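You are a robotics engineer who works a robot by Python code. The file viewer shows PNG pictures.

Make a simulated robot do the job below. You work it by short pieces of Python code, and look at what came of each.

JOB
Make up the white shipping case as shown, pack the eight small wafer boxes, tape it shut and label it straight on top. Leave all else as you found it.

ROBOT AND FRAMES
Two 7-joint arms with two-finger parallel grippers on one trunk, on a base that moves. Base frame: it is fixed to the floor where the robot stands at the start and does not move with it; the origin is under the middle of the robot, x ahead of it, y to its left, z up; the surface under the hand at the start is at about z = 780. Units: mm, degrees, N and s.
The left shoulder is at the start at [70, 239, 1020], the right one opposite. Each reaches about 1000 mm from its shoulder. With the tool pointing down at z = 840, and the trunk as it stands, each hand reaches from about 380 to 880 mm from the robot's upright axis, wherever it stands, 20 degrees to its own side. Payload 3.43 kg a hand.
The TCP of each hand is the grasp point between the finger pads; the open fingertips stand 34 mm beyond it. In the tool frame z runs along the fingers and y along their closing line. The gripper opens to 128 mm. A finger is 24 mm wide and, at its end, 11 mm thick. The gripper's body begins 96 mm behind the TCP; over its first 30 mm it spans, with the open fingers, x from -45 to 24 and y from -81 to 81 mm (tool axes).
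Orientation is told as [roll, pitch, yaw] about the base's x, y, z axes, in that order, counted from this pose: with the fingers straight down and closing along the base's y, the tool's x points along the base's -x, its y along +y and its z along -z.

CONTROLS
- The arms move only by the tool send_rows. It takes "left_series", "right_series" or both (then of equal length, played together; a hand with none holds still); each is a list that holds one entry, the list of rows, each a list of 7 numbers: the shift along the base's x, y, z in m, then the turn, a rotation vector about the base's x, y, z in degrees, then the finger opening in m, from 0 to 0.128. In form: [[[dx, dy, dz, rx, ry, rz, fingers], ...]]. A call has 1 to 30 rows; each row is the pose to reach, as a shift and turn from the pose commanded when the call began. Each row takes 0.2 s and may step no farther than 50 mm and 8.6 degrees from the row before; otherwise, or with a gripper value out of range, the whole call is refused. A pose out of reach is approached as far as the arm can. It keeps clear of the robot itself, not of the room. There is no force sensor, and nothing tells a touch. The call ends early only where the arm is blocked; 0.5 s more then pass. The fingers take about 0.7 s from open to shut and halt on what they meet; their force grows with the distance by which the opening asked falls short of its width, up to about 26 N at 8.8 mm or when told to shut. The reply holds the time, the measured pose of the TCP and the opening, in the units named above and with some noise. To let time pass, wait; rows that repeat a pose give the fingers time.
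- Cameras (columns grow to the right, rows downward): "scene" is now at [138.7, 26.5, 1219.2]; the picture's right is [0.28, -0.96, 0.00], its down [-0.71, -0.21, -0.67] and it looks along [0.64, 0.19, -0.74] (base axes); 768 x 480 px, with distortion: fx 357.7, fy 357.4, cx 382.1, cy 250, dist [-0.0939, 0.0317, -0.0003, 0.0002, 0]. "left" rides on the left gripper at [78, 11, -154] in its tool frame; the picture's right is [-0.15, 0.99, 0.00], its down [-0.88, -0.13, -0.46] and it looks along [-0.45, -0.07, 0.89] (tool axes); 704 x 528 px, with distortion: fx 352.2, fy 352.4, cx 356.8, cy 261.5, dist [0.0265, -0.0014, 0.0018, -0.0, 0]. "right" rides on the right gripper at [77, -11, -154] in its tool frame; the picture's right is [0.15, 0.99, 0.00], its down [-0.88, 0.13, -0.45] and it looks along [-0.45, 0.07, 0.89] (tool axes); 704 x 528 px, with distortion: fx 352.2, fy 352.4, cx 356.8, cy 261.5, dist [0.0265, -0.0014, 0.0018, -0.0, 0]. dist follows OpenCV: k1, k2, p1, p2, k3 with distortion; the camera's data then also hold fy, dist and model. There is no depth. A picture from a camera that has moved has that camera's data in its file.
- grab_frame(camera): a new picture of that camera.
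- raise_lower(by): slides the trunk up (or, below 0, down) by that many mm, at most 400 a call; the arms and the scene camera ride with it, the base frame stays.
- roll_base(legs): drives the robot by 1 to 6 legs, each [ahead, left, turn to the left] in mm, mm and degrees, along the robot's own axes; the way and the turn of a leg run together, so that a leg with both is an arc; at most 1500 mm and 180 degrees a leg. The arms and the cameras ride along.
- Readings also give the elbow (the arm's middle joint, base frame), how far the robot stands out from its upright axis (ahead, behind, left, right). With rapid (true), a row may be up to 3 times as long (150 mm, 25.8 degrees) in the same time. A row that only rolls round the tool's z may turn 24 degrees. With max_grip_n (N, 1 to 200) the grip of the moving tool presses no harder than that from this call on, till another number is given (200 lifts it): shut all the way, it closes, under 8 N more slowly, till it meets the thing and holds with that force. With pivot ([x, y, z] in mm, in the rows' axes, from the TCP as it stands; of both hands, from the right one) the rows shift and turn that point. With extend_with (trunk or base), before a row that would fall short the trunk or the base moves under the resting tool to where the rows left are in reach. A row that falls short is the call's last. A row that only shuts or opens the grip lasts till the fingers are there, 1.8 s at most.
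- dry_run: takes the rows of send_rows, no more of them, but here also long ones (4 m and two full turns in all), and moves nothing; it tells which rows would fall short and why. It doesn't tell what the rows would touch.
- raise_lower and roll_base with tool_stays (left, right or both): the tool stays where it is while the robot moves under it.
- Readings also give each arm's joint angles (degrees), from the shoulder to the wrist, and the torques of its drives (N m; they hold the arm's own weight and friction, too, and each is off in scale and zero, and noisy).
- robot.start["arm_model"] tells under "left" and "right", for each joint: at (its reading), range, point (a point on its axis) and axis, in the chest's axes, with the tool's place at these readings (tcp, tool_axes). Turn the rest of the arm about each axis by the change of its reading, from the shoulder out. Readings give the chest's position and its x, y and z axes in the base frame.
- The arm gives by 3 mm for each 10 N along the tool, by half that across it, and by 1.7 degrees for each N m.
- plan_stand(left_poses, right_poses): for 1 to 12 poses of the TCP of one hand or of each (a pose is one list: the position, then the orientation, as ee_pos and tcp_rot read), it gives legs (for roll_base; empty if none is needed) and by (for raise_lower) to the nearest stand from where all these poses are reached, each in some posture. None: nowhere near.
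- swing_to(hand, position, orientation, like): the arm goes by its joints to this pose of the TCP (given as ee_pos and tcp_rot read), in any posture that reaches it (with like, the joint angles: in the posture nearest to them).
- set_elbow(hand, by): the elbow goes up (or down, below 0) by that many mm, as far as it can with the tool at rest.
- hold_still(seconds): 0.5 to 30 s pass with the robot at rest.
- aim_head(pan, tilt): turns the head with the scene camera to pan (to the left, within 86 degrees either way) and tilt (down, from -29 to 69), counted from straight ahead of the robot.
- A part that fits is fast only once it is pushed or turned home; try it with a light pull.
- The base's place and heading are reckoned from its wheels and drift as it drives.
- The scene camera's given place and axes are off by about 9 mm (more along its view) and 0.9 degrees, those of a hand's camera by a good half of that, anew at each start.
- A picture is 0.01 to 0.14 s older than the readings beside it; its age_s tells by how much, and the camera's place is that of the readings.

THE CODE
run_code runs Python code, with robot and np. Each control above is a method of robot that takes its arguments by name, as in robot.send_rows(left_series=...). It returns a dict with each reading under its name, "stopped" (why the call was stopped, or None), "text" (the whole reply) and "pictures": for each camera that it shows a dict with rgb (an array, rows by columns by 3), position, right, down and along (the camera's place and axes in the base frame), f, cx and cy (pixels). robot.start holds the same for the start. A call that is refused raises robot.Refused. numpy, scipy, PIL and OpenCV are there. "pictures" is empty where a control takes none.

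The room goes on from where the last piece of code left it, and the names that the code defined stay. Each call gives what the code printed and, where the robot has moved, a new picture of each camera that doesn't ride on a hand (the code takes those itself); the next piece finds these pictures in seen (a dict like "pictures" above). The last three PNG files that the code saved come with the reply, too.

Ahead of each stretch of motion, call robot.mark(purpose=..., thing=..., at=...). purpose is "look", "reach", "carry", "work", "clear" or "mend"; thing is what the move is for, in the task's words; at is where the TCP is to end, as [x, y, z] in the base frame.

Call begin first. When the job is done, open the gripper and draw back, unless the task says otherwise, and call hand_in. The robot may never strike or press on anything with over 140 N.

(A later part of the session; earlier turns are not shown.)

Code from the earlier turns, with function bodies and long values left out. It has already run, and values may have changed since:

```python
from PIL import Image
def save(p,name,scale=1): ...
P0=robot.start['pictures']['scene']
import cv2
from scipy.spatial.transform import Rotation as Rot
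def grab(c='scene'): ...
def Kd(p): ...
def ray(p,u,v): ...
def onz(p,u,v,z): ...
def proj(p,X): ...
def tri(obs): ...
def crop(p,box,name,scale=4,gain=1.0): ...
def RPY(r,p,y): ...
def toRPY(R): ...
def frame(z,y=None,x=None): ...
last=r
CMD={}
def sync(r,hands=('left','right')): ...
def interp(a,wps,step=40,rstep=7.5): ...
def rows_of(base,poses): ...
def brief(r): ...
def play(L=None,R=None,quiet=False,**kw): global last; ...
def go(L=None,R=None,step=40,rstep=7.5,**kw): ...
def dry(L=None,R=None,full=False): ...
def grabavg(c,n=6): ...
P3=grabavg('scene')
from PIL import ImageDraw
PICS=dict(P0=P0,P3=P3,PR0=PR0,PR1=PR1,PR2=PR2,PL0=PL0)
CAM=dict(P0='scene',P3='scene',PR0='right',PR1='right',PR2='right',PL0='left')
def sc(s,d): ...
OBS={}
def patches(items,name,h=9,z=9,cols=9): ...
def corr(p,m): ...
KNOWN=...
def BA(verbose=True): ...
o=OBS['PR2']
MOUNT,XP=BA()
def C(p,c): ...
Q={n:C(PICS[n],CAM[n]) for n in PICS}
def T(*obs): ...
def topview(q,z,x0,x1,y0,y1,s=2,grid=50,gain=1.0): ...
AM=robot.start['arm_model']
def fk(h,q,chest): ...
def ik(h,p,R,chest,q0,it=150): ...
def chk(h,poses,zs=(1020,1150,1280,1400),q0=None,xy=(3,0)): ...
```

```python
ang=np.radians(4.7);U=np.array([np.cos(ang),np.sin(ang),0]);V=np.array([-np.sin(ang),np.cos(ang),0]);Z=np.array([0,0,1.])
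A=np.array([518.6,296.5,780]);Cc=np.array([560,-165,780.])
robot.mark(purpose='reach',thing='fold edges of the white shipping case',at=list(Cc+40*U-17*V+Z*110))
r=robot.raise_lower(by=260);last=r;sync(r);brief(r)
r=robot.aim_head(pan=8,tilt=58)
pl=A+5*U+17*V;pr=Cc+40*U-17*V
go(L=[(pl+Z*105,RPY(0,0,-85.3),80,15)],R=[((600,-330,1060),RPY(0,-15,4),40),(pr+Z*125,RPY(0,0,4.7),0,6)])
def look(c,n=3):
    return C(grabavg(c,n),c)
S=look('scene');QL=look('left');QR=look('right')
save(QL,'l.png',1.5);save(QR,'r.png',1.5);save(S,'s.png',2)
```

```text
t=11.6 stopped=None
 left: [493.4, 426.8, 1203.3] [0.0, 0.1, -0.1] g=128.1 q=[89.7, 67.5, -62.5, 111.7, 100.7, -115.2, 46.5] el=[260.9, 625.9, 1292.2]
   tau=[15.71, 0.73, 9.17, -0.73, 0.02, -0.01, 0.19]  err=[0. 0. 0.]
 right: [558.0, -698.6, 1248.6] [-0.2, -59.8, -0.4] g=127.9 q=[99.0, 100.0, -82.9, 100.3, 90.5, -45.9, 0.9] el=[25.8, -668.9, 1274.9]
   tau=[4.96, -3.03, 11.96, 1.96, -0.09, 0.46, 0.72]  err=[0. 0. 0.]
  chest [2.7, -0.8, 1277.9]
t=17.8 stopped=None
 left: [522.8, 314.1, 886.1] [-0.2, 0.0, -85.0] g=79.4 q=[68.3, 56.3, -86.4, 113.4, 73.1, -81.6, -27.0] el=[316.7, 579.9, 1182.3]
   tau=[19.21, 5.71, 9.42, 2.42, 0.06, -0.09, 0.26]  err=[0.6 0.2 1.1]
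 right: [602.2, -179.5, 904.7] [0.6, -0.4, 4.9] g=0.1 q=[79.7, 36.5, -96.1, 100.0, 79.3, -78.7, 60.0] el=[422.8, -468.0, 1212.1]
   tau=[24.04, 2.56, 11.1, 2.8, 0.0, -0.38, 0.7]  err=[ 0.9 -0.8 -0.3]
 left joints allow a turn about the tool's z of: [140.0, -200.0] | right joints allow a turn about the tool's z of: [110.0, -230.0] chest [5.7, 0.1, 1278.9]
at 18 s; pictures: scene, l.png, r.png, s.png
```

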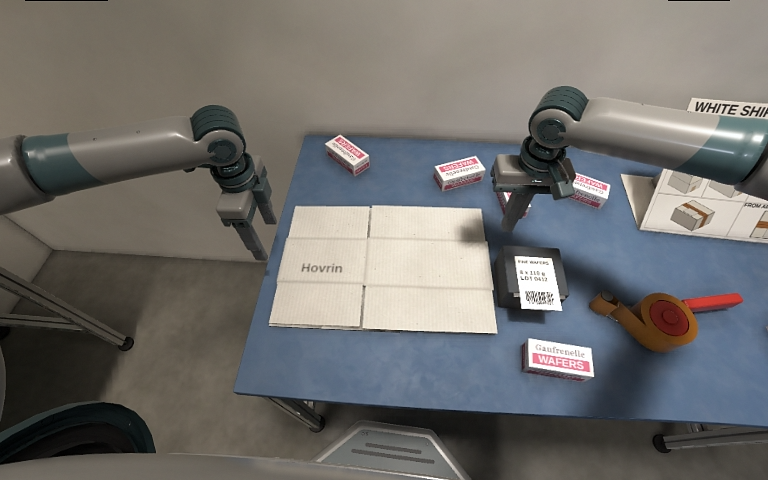

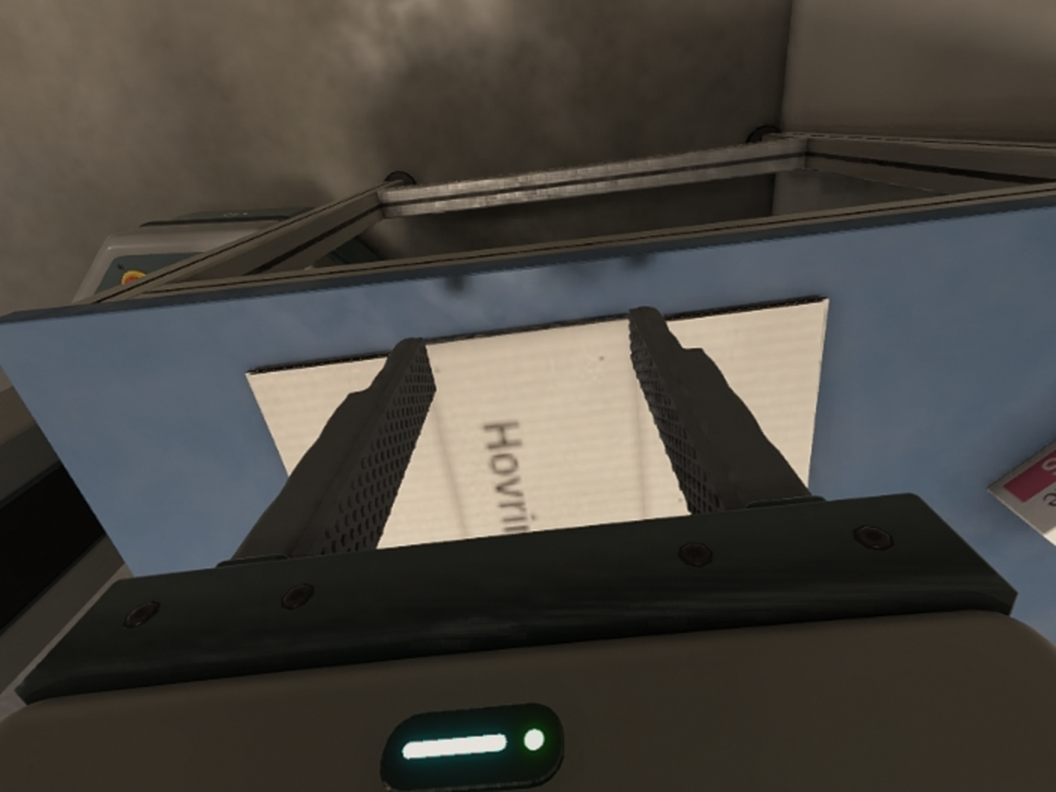

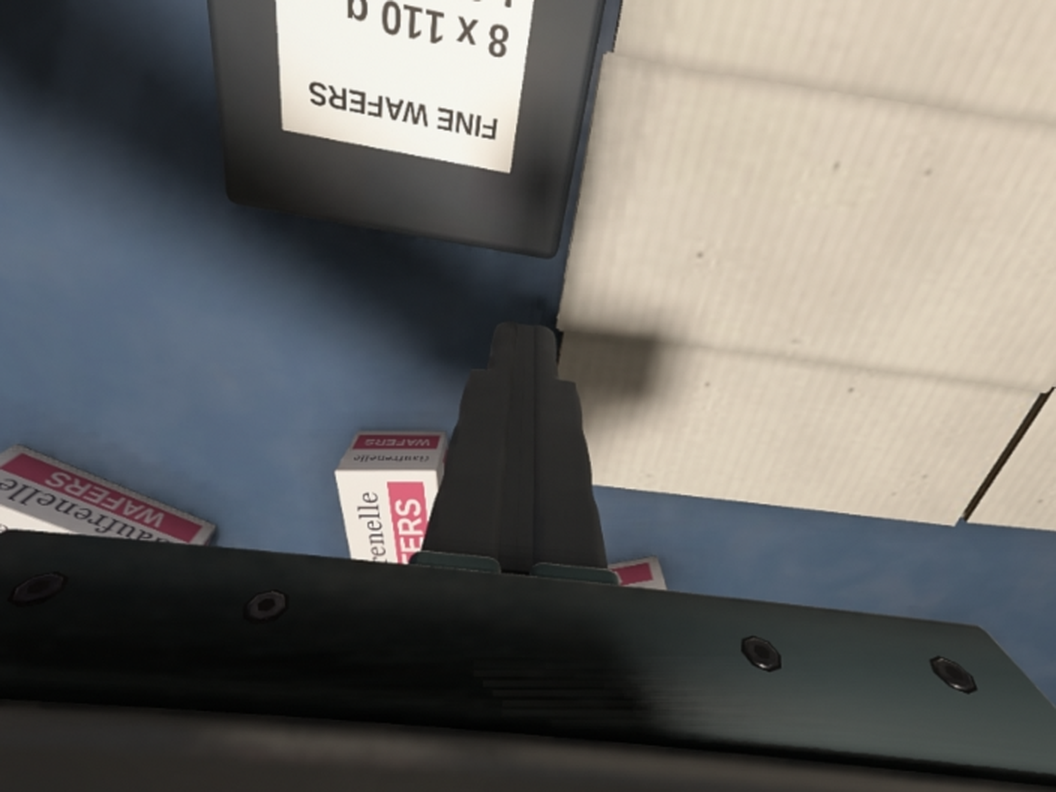

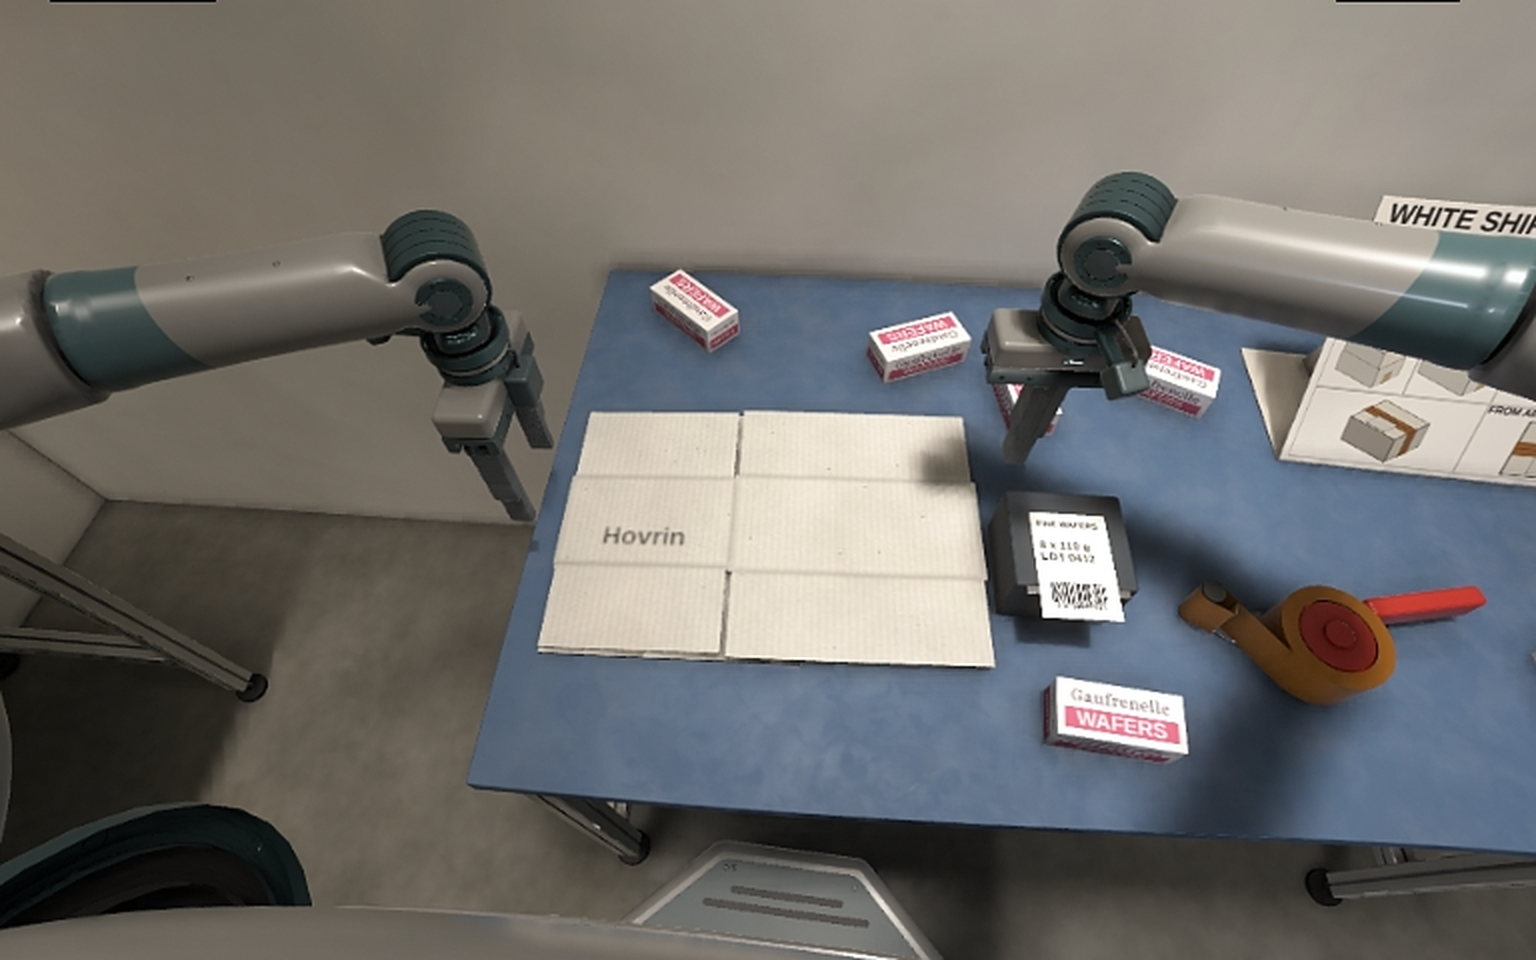

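```python
def uncorr_add(name,c,obs,s):
    p=grabavg(c,3);PICS[name]=p;CAM[name]=c;OBS[name]=sc(s,obs)
uncorr_add('S4','scene',dict(c_nl=(539,646),c_fl=(590,411),c_fr=(963,418),c_nr=(995,666),st_fr=(976,483),sfl=(739,412),sfr=(744,411),snl=(719,653),snr=(725,658),l_fl=(1030,512),l_fr=(1106,515),l_nr=(1125,621),l_nl=(1041,619),b5_fl=(1057,677),st_nr=(987,579),tbl_nl=(469,783),b4b=(1221,368)),2)
uncorr_add('L4','left',dict(c_nl=(246,374),c_fl=(828,298),tbl_nl=(-3,324)),1.5)
uncorr_add('R4','right',dict(st_fr=(557,329),st_nr=(605,53),l_fl=(511,172),l_fr=(283,130),sfr=(956,525),sfl=(967,521)),1.5)
OBS['L4'].pop('tbl_nl');OBS['P0'].update(sc(2,dict(tbl_nl=(378,797))))
def tp(h,r,v): return np.array(r[h+'_ee_pos'])+RPY(*r[h+'_tcp_rot']).apply(v)
print(proj(QR,[tp('right',last,[12,0,34]),tp('right',last,[12,11,34]),tp('right',last,[12,-11,34])])*1.5)
print(proj(QL,[tp('left',last,[12,40,34]),tp('left',last,[12,-40,34]),tp('left',last,[-12,40,34]),tp('left',last,[-12,-40,34])])*1.5)
print(proj(S,[tp('right',last,[12,0,34]),tp('left',last,[0,45,34]),tp('left',last,[0,-45,34])])*2)
MOUNT,XP=BA()
Q={n:C(PICS[n],CAM[n]) for n in PICS}
patches([(PICS[n],u,v,n+' '+k) for n in ('S4','L4','R4') for k,(u,v) in OBS[n].items()],'pt.png')
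```

```text
[[535.6 318.6]
 [565.4 322.5]
 [505.6 314.6]]
[[639.3 298.3]
 [432.  327.7]
 [642.8 356.3]
 [445.9 382.7]]
[[1013.2  464.1]
 [ 541.8  445.9]
 [ 523.2  516.3]]
P0 {'b5_fl': (-0.9, -0.0)}
P3 {'c_nr': (0.3, -0.8)}
PR0 {}
PR1 {'st_fr': (-0.4, 1.9)}
PL0 {}
PR2 {}
S4 {'l_fr': (-0.8, 0.3), 'l_nl': (1.1, -1.0)}
L4 {}
R4 {}
known [ 1.3 -4.6]
known [ 1.1 -1. ]
known [ 0.4 -0.8]
scene [-0.27, -3.63, 4.18, 1.01, -0.28, 0.73]
left [1.45, 0.74, -6.06, -0.05, 0.06, -0.19]
right [5.77, -1.4, 5.35, 0.2, -0.11, 0.49]
b4a [ 852.2 -359.8  821.3]
b4b [ 812.6 -470.   820.9]
b4c [ 762.3 -451.5  820.2]
b4d [ 802.1 -341.6  821.6]
b5_fl [ 386.  -223.1  820.2]
c_fl [668.2 306.1 788.2]
c_fr [ 711.2 -146.2  794. ]
c_nl [365.3 280.4 787.2]
c_nr [ 400.5 -173.   792.2]
l_fl [ 543.3 -196.8  855.6]
l_fr [ 547.9 -272.7  855.9]
l_nl [ 429.4 -202.5  853.9]
l_nr [ 433.4 -278.7  854.4]
sfl [687.  124.3 792.2]
sfr [690.  117.5 793.4]
sh_bl [ 707.8 -535.5  784. ]
sh_tl [ 857.3 -536.2 1045.3]
snl [381.1  97.1 790.8]
snr [377.7  91.  791.5]
st_fr [ 617.9 -158.7  792. ]
st_nr [ 495.9 -168.5  791.7]
tbl_nl [227.  306.8 785.6]
at 18 s; pictures: pt.png
```

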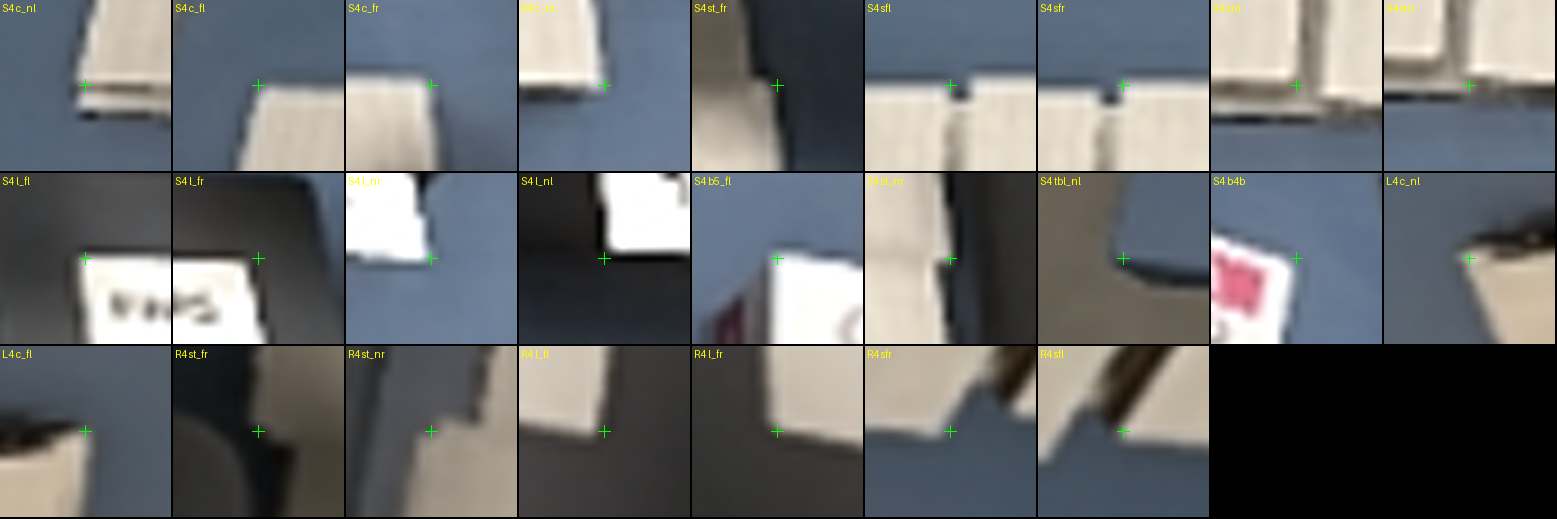

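```python
def kn(n,pos,rot,v,uv,s,sig): KNOWN.append((n,np.array(pos)+RPY(*rot).apply(v),((uv[0]+.5)/s-.5,(uv[1]+.5)/s-.5),sig))
lp,lr=last['left_ee_pos'],last['left_tcp_rot'];rp,rr=last['right_ee_pos'],last['right_tcp_rot']
for v,uv in (([10,39.7,33],(629,312)),([10,-39.7,33],(427,343)),([-10,39.7,33],(632,358)),([-10,-39.7,33],(437,390))): kn('L4',lp,lr,v,uv,1.5,1.5)
kn('R4',rp,rr,[10,0,33],(525,324),1.5,1.2)
for v,uv in (([10,-64,33],(346,302)),([-10,-64,33],(346,362)),([10,64,33],(699,350)),([-10,64,33],(684,402))): kn('PR0',[439.0,-47.6,984.7],[0,.1,.1],v,uv,1.5,1.5)
kn('S4',rp,rr,[10,0,33],(1013,463),2,1.5)
OBS['S4'].pop('tbl_nl');OBS['S4'].update(sc(2,dict(l_fr=(1103.5,515),l_nl=(1042,617.5),l_fl=(1028.5,511.5))))
MOUNT,XP=BA()
Q={n:C(PICS[n],CAM[n]) for n in PICS}
for k in ('c_nl','c_fl','st_fr','st_nr','c_nr','sfl','sfr'): print(k,round((XP[k]-A)@U,1),round((XP[k]-A)@V,1))
```

```text
P0 {'b5_fl': (-0.9, -0.0)}
P3 {'c_nr': (0.3, -0.9)}
PR0 {}
PR1 {'st_fr': (-0.3, 1.9)}
PL0 {}
PR2 {}
S4 {}
L4 {}
R4 {}
known [ 1.6 -4.7]
known [ 1.3 -1.4]
known [ 0.5 -1.1]
known [0.9 0.6]
known [-0.5 -1.5]
known [1.  1.8]
known [ 0.5 -2.6]
known [1.1 2. ]
known [-0.7  1.7]
known [ 0.2 -3.7]
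known [-0.5  0.5]
known [-0.  -2.3]
known [ 1.1 -0.5]
scene [-0.24, -2.85, 4.69, 1.08, -0.32, 0.67]
left [3.03, -0.49, -5.87, -0.17, -0.0, -0.22]
right [6.07, -1.24, 6.19, 0.13, -0.1, 0.4]
b4a [ 853.4 -359.1  821.3]
b4b [ 813.7 -469.4  821. ]
b4c [ 763.6 -450.9  820.2]
b4d [ 803.3 -340.9  821.5]
b5_fl [ 386.8 -222.9  819.6]
c_fl [669.5 307.  787.4]
c_fr [ 712.  -145.6  793.7]
c_nl [365.7 280.9 785.6]
c_nr [ 401.3 -172.8  791.5]
l_fl [ 544.2 -196.2  855. ]
l_fr [ 548.9 -272.1  855.2]
l_nl [ 430.2 -202.3  853.4]
l_nr [ 434.3 -278.5  853.8]
sfl [687.4 124.9 791.9]
sfr [690.4 118.1 793.1]
sh_bl [ 709.2 -535.   783.9]
sh_tl [ 858.4 -535.3 1045.6]
snl [381.5  97.2 790. ]
snr [378.1  91.1 790.7]
st_fr [ 618.7 -158.1  791.6]
st_nr [ 496.9 -168.1  791.1]
c_nl -153.7 -3.0
c_fl 151.3 -1.9
st_fr 62.6 -461.3
st_nr -59.7 -461.2
c_nr -155.4 -458.1
sfl 154.2 -184.8
sfr 156.6 -191.9
at 18 s; pictures: none, as the robot has not moved
```

```python
A=A+0.7*V
def rotU(a): return Rot.from_rotvec(U*np.radians(a))
RR0=RPY(0,0,4.7);RL0=RPY(0,0,-85.3)
def Cpt(th): return A+40*U+V*(-272-190*np.cos(np.radians(th)))+Z*(190*np.sin(np.radians(th))+3.5)
def rpose(th,tilt=0,push=0,zc=26):
    R=rotU(-tilt)*RR0
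    return (Cpt(th)+push*V-R.apply([0,11,zc]),R,0)
pL=A+5*U+12*V+Z*33.5
go(L=[(pL+4*V+Z*3,RL0,80,4),(pL,None,None,3)],R=[(rpose(2,0,-4)[0],RR0,0,5),(rpose(2,0,0)[0],None,None,2)])
robot.mark(purpose='work',thing='white shipping case: squeeze the flat blank open',at=list(rpose(30,5,2)[0]))
go(R=[rpose(2,0,3),rpose(2.5,0,4.5),rpose(4,0,5),rpose(7,0,5),rpose(11,1,4.5),rpose(16,2,4),rpose(22,3,3),rpose(30,5,2)])
QL=look('left');QR=look('right');save(QL,'l.png',1.2);save(QR,'r.png',1.2);S=look('scene');crop(S,(200,130,600,380),'s.png',3.5)
```

```text
t=19.7 stopped=None
 left: [522.5, 309.5, 815.7] [-0.2, 0.0, -85.0] g=79.4 q=[62.1, 53.5, -88.3, 108.1, 67.4, -75.8, -27.8] el=[318.2, 561.0, 1147.7]
   tau=[18.26, 6.0, 8.9, 2.6, -0.04, 0.06, 0.25]  err=[-0.  -0.1  2.2]
 right: [595.8, -170.6, 818.1] [0.6, -0.4, 4.9] g=0.1 q=[72.7, 33.7, -99.0, 94.8, 73.2, -72.3, 59.9] el=[427.6, -451.6, 1164.5]
   tau=[24.19, 1.76, 10.93, 4.15, 0.04, -0.57, 0.77]  err=[-1.4  0.2  2. ]
 left joints allow a turn about the tool's z of: [150.0, -210.0] | right joints allow a turn about the tool's z of: [120.0, -230.0] chest [5.9, 0.1, 1278.5]
t=21.8 stopped=None
 left: [521.0, 315.2, 815.2] [-0.3, 1.0, -84.9] g=79.5 q=[62.1, 53.7, -88.5, 107.9, 66.8, -76.3, -27.8] el=[318.5, 565.8, 1148.8]
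   tau=[18.77, -1.7, 11.2, 6.43, 1.44, 3.38, 0.02]  err=[-1.5  5.6  1.7]
 right: [596.5, -147.3, 905.9] [-5.5, -0.1, 4.9] g=0.1 q=[80.6, 30.1, -97.9, 99.3, 77.2, -83.9, 66.4] el=[449.2, -425.5, 1215.7]
   tau=[23.4, -7.59, 13.52, 6.29, 1.76, 2.46, 0.86]  err=[ 1.8 -6.   0.5]
 right joints allow a turn about the tool's z of: [110.0, -240.0] chest [5.1, 0.2, 1280.0]
at 22 s; pictures: scene, l.png, r.png, s.png
```

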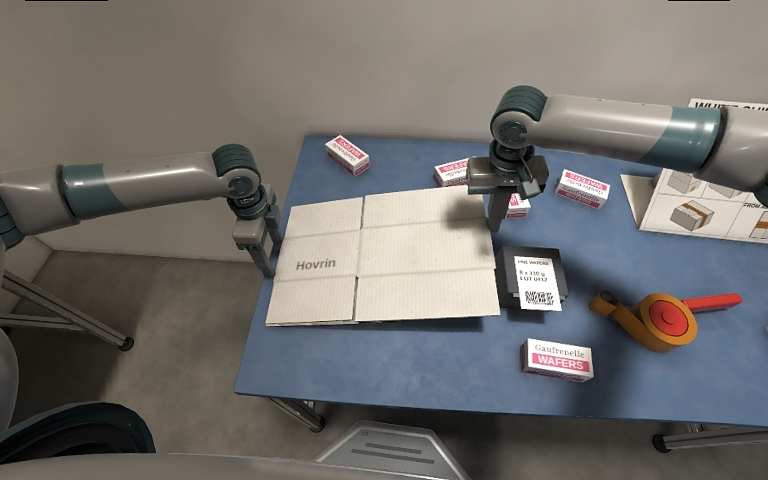

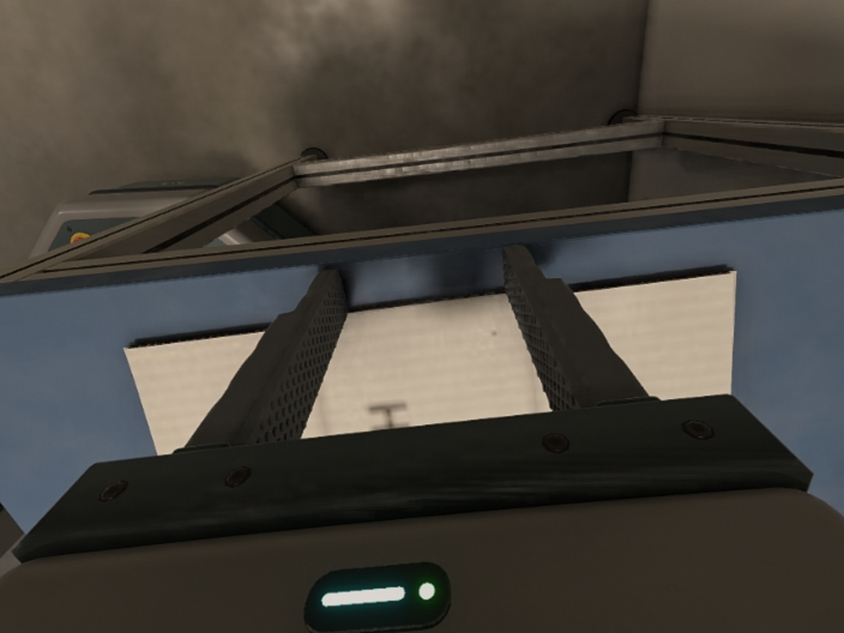

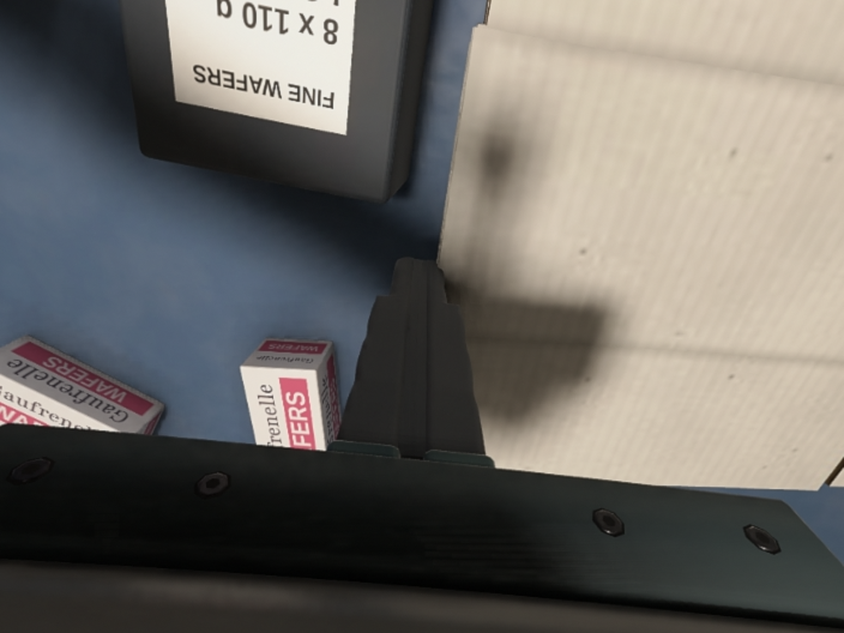

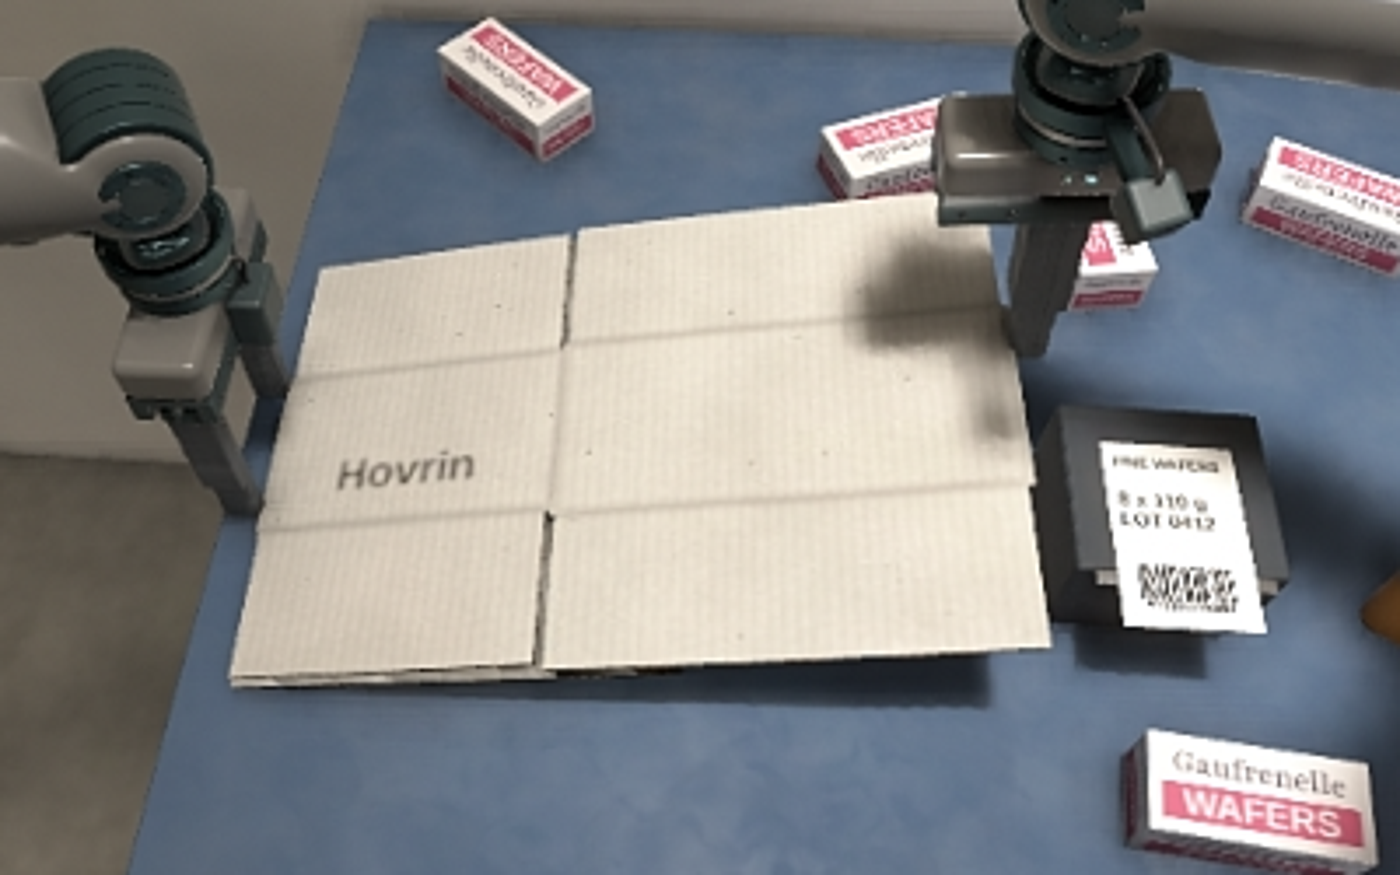

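```python
def force(h,r,tau0,off=(0,0,30)):
    q=r[h+'_joint angles'];P,Rm,pts,ax=fk(h,q,np.array(r['chest position']));P=P+Rm@np.array(off,float)
    J=np.cross(ax,(P-pts)/1000)
    d=np.array(r[h+'_joint torques'])-np.array(tau0)
    w=np.array([1/1.2,1/1.2,1/.7,1/.7,1/.15,1/.15,1/.1])
    return np.linalg.lstsq(J*w[:,None],d*w,rcond=None)[0]
print('force by left hand',force('left',last,[18.26,6.0,8.9,2.6,-.04,.06,.25]))
print('force by right hand',force('right',last,[24.04,2.56,11.1,2.8,0,-.38,.7]))
S=look('scene',6)
crop(S,(260,295,510,335),'s.png',6.2)
def cs(x,y): return (200+(x+.5)/3.5-.5,130+(y+.5)/3.5-.5)
def ic(x,y,s): return ((x+.5)/s-.5,(y+.5)/s-.5)
print('st_nr',tri([(S,*cs(1034,486)),(QR,*ic(473,25,1.2))]))
print('c_nl',tri([(S,*cs(231,676)),(QL,*ic(124,348,1.2))]))
print('c_fl',tri([(S,*cs(320,268)),(QL,*ic(736,271,1.2))]))
print('sfr',tri([(S,*cs(578,229)),(QR,*ic(819,490,1.2))]))
crop(QL,(90,200,630,310),'l.png',2.9,1.5)
```

```text
force by left hand [  2.  -13.4  -1. ]
force by right hand [-2.9 12.6  0.1]
st_nr (array([ 496.8, -152. ,  875.1]), [1.7197093685441867, 1.7197093685442368])
c_nl (array([365.2, 288.5, 786.6]), [0.7146932389345009, 0.714693238934483])
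c_fl (array([666.5, 316.6, 789.1]), [0.555395086327457, 0.5553950863272428])
sfr (array([691.3, 134.2, 826.6]), [0.29969717114142835, 0.2996971711413806])
at 22 s; pictures: s.png, l.png
```

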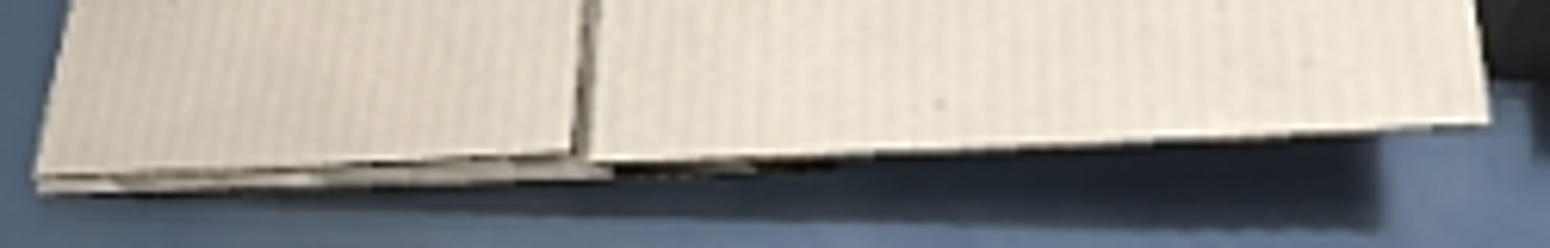

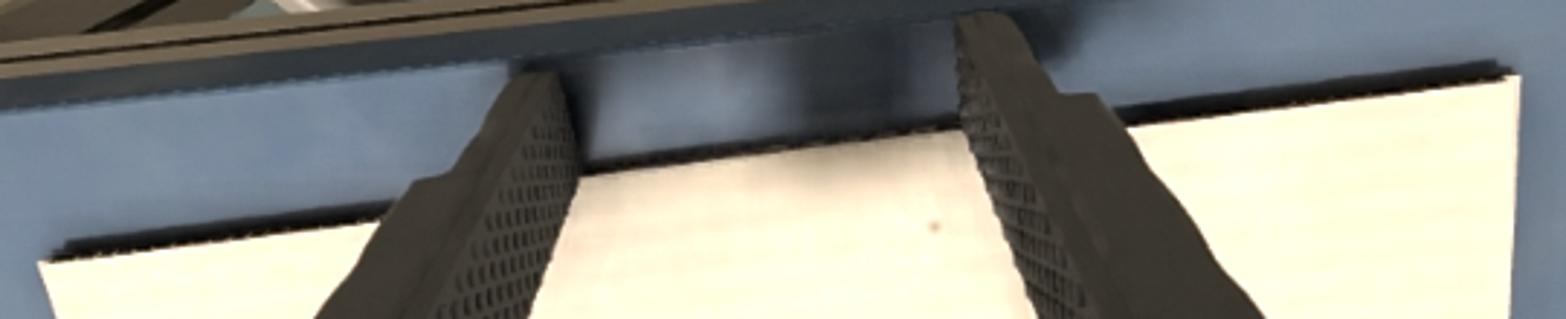

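```python
dg=V*np.cos(np.radians(11))-Z*np.sin(np.radians(11))
go(L=[(CMD['left'][0]-5*V-3*Z,rotU(-2)*RL0,None,4)],R=[(CMD['right'][0]+6*dg,rotU(-8)*RR0,None,4)])
TL0=[18.26,6.0,8.9,2.6,-.04,.06,.25];TR0=[24.04,2.56,11.1,2.8,0,-.38,.7]
print(force('left',last,TL0),force('right',last,TR0))
S=look('scene',6);crop(S,(260,295,510,335),'s1.png',6.2);crop(S,(200,130,600,380),'s.png',3.5)
QL=look('left');crop(QL,(90,200,630,310),'l.png',2.9,1.5)
```

```text
t=23.1 stopped=None
 left: [521.9, 311.6, 814.1] [-0.1, -1.1, -84.9] g=79.5 q=[61.6, 53.9, -87.9, 107.8, 67.6, -74.6, -28.5] el=[314.5, 566.6, 1151.6]
   tau=[16.24, -1.76, 9.33, 6.14, 1.87, 3.27, 0.28]  err=[-1.1  7.   3.6]
 right: [595.2, -137.7, 906.8] [-8.3, -0.2, 4.9] g=0.1 q=[81.0, 27.7, -98.8, 98.7, 76.6, -86.0, 68.2] el=[459.2, -409.4, 1212.3]
   tau=[23.03, -4.97, 13.39, 4.98, 1.17, 1.76, 0.85]  err=[ 1.  -2.3  2.6]
 left joints allow a turn about the tool's z of: [150.0, -210.0] | right joints allow a turn about the tool's z of: [110.0, -240.0] chest [4.6, 1.2, 1279.9]
[  0.6 -14.   -5.3] [-1.9  9.3  0.1]
at 23 s; pictures: scene, s1.png, s.png, l.png
```

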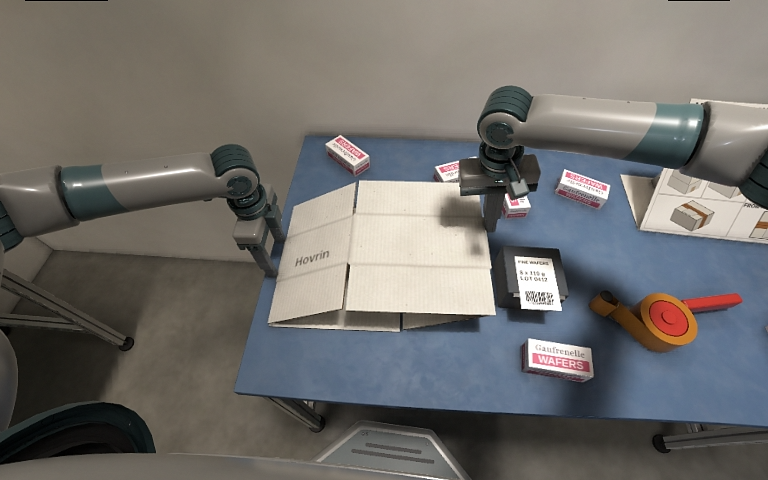

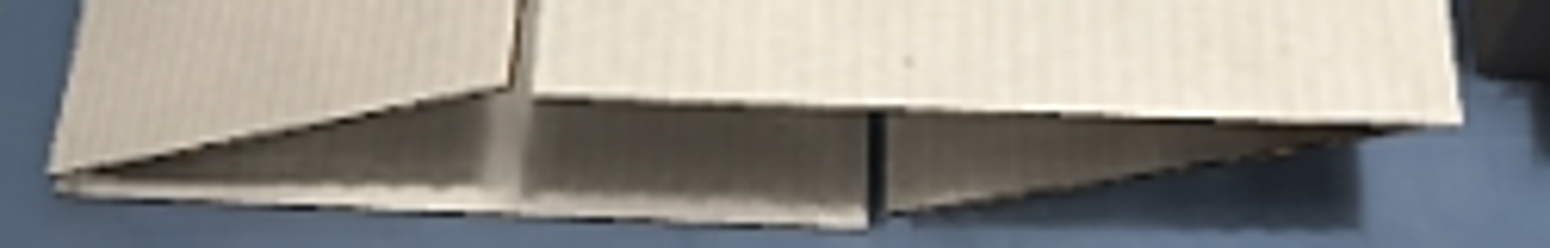

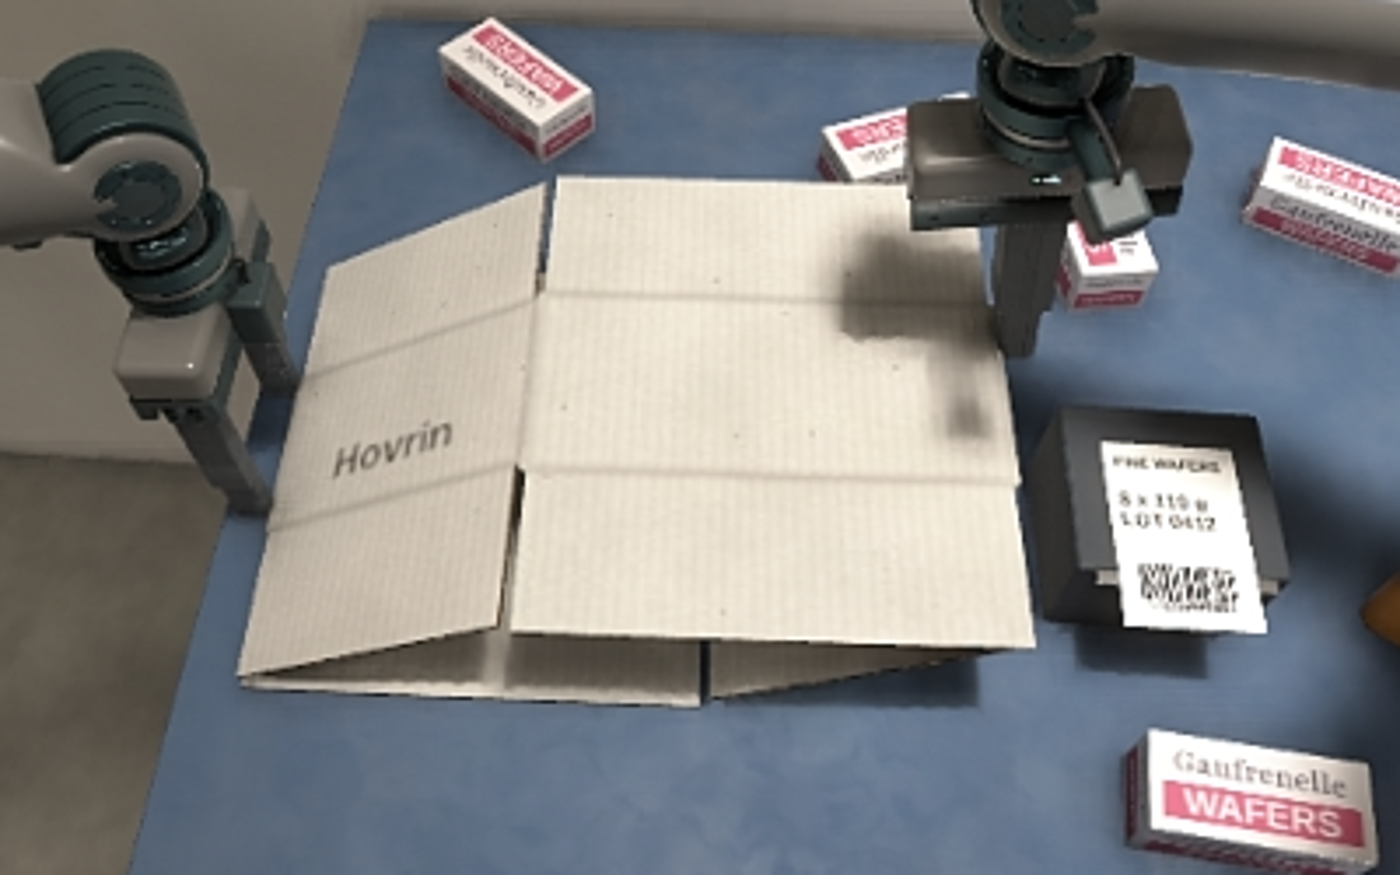

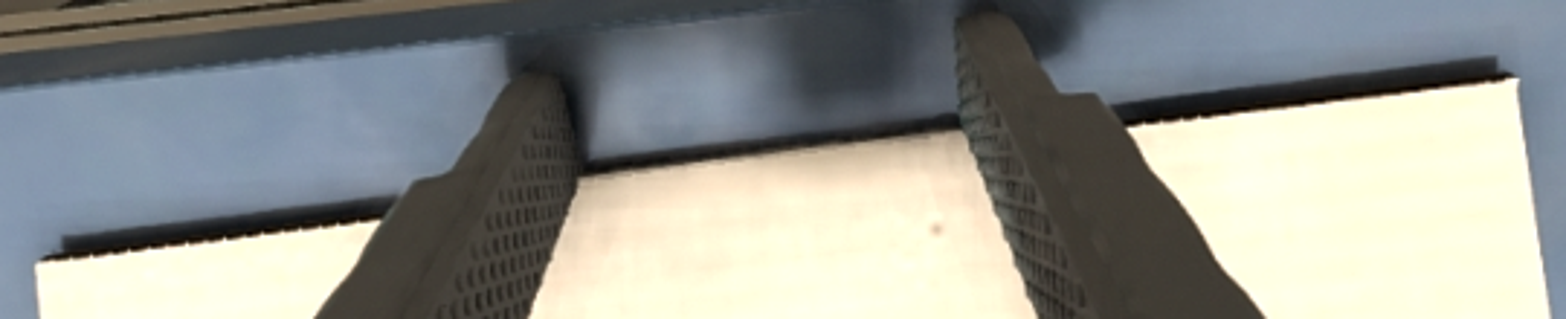

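```python
def lpose(phi,dv=0):
    R=rotU(-phi)*RL0
    return (A+5*U+dv*V+Z*(24*np.sin(np.radians(phi))-1.5)-R.apply([-12,0,34]),R,80)
ths=[36,43,50,57,64,71,78,85,92,98,104,109,113]
Rw=[rpose(t,np.interp(t,[30,90,113],[8,22,28]),np.interp(t,[30,70],[3,0]),24) for t in ths]
Lw=[lpose(np.interp(t,[36,50,100],[2,4,33]),np.interp(t,[36,80,113],[-3,0,4])) for t in ths]
_=dry(L=Lw,R=Rw)
```

```text
every row is in reach
at 23 s; pictures: scene
```

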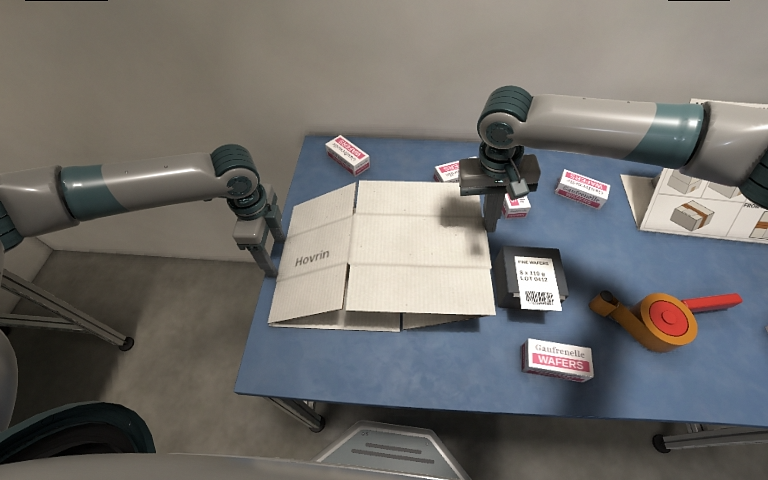

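```python
def RW(t): return rpose(t,np.interp(t,[30,90,113,130],[8,22,28,30]),np.interp(t,[30,70],[3,0]),24)
def LW(t): return lpose(np.interp(t,[36,50,70,113,130],[2,4,12,47,62]),np.interp(t,[36,80,113],[-3,0,5]))
ths=[36,43,50,57,64,71,78,85,92]
robot.mark(purpose='work',thing='white shipping case: push it square',at=list(RW(92)[0]))
go(L=[LW(t) for t in ths],R=[RW(t) for t in ths])
print(force('left',last,TL0),force('right',last,TR0))
S=look('scene',3);crop(S,(150,60,550,380),'s.png',3.2)
QR=look('right');save(QR,'r.png',1.2)
```

```text
t=25.5 stopped=None
 left: [521.5, 327.0, 815.5] [0.0, -29.8, -85.4] g=79.4 q=[52.8, 64.2, -80.4, 100.1, 96.9, -51.4, -61.1] el=[245.0, 611.1, 1153.5]
   tau=[15.6, 9.98, 9.09, 3.36, 0.55, 0.39, 0.21]  err=[0.4 0.3 1.5]
 right: [578.8, 34.7, 1001.3] [-22.1, -0.4, 5.0] g=0.1 q=[92.0, -0.3, -101.5, 84.2, 88.5, -100.3, 79.1] el=[498.1, -205.8, 1285.7]
   tau=[25.42, 0.83, 11.21, 1.1, -0.03, -0.46, 0.69]  err=[-1.4 -0.3  1.5]
 left joints allow a turn about the tool's z of: [110.0, -230.0] | right joints allow a turn about the tool's z of: [90.0, -250.0] chest [5.5, 3.5, 1278.4]
[-0.5 -1.   2.2] [0.2 0.3 1.7]
at 26 s; pictures: scene, s.png, r.png
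```

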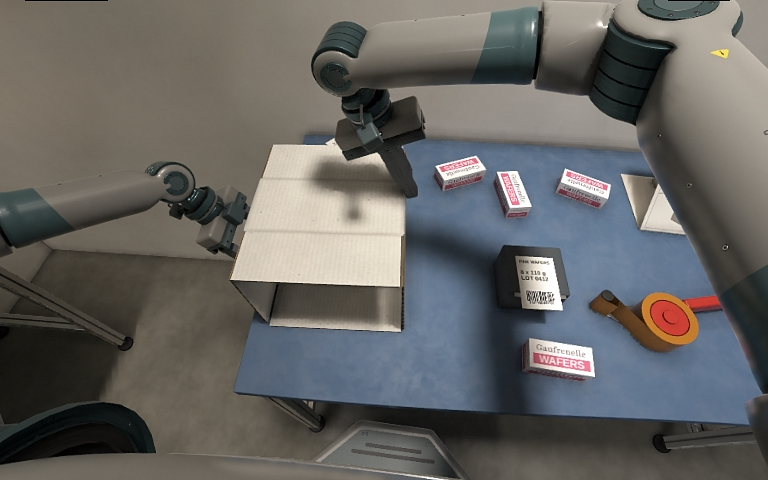

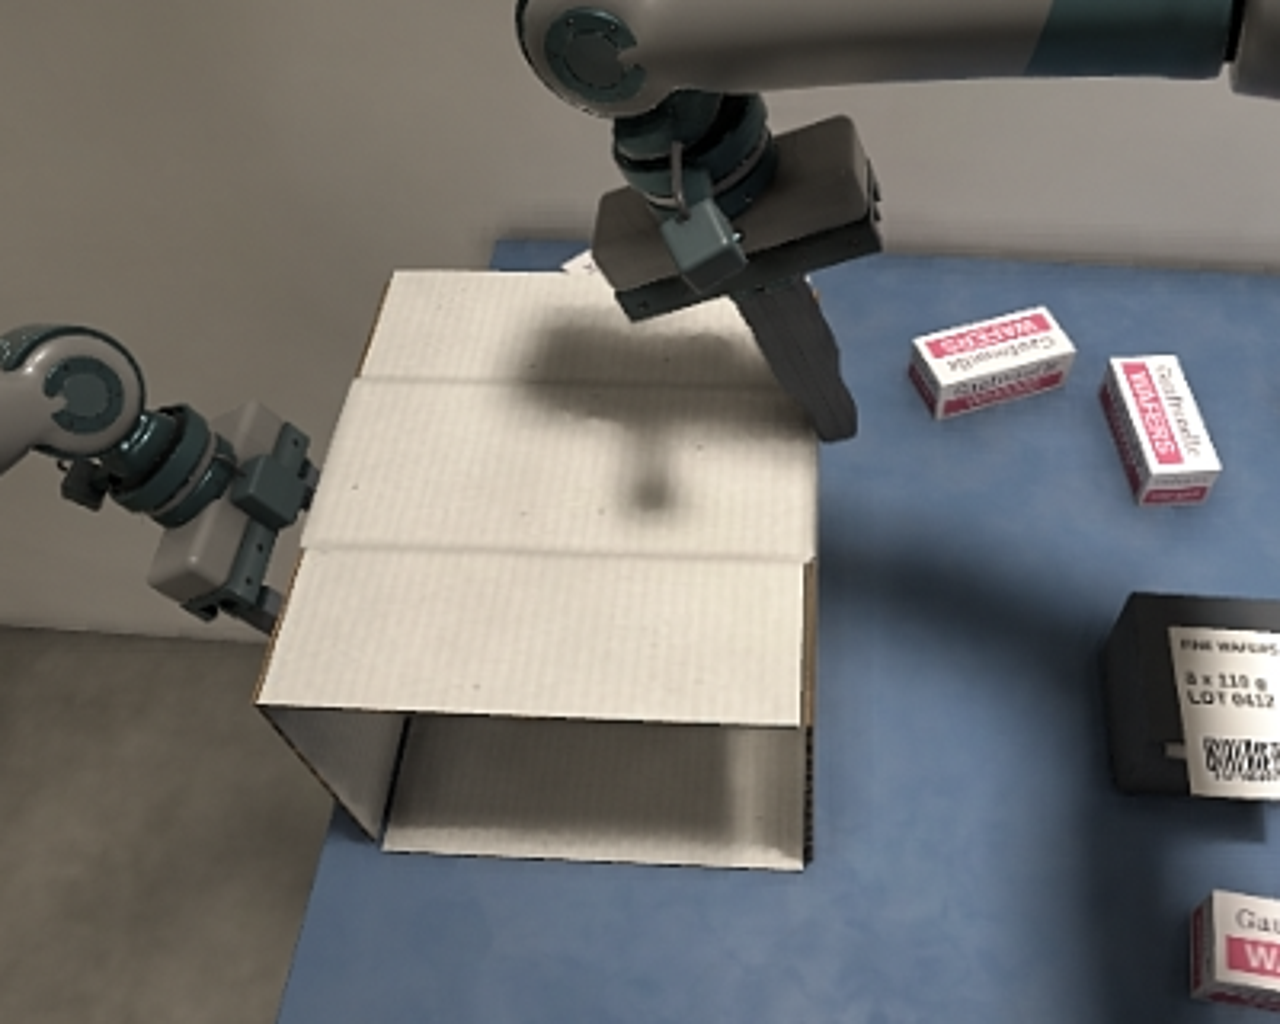

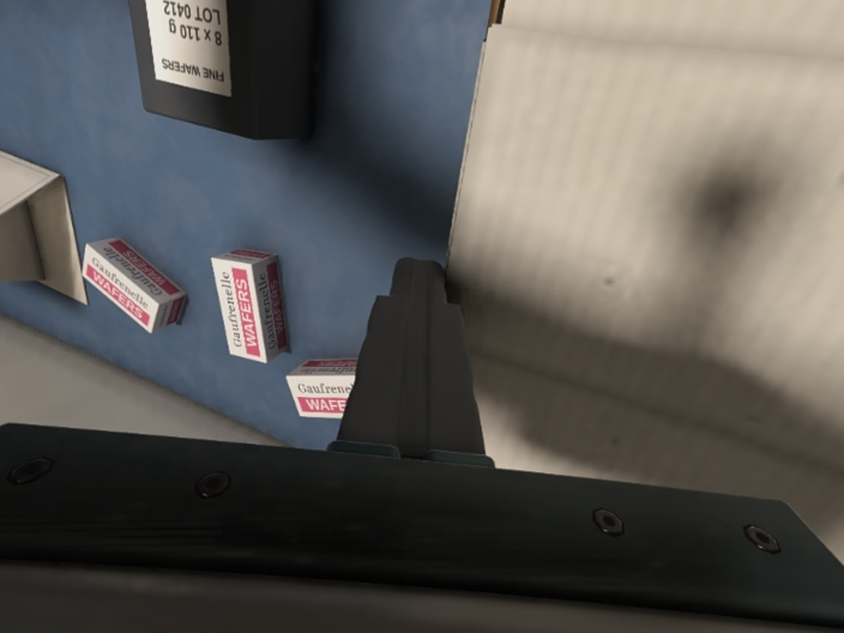

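```python
def cc(box,s): return lambda x,y:(box[0]+(x+.5)/s-.5,box[1]+(y+.5)/s-.5)
def uvz(X): X=np.array(X)-A;return np.array([X@U,X@V,X[2]])
c=cc((150,60),3.2)
for n,pt,z in (('top nl',(258,704),972),('top nr',(801,725),972),('top fl',(393,270),972),('bot nl',(384,851),783),('bot nr',(803,869),783)): print(n,uvz(onz(S,*c(*pt),z)))
robot.mark(purpose='clear',thing='white shipping case',at=list(RW(78)[0]))
p,R,g=CMD['right']
go(R=[(p-20*V+2*Z,None,None,2),(p-45*V,rotU(-15)*RR0,None,2)])
S=look('scene',3);crop(S,(150,60,550,380),'s.png',3.2)
QR=look('right');save(QR,'r.png',1.2)
```

```text
top nl [-155.2    6.3  192. ]
top nr [-153.8 -260.7  192. ]
top fl [161.6   9.  192. ]
bot nl [-158.2   -4.9    3. ]
bot nr [-156.4 -268.3    3. ]
t=27.7 stopped=None
 left: [520.1, 327.7, 816.5] [0.1, -30.0, -85.2] g=79.4 q=[52.7, 64.4, -80.3, 100.3, 97.0, -51.3, -61.1] el=[244.2, 615.2, 1152.8]
   tau=[15.87, 9.53, 9.19, 2.66, 0.53, 0.33, 0.17]  err=[-1.   1.   2.5]
 right: [583.4, -11.5, 1000.8] [-14.5, 0.0, 5.1] g=0.1 q=[92.0, 9.6, -99.7, 92.5, 88.2, -94.6, 77.7] el=[498.0, -273.9, 1290.2]
   tau=[26.11, 1.14, 12.03, 1.66, 0.07, -0.63, 0.77]  err=[-0.5 -1.7  1. ]
 right joints allow a turn about the tool's z of: [90.0, -250.0] chest [5.8, 3.3, 1278.0]
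at 28 s; pictures: scene, s.png, r.png
```

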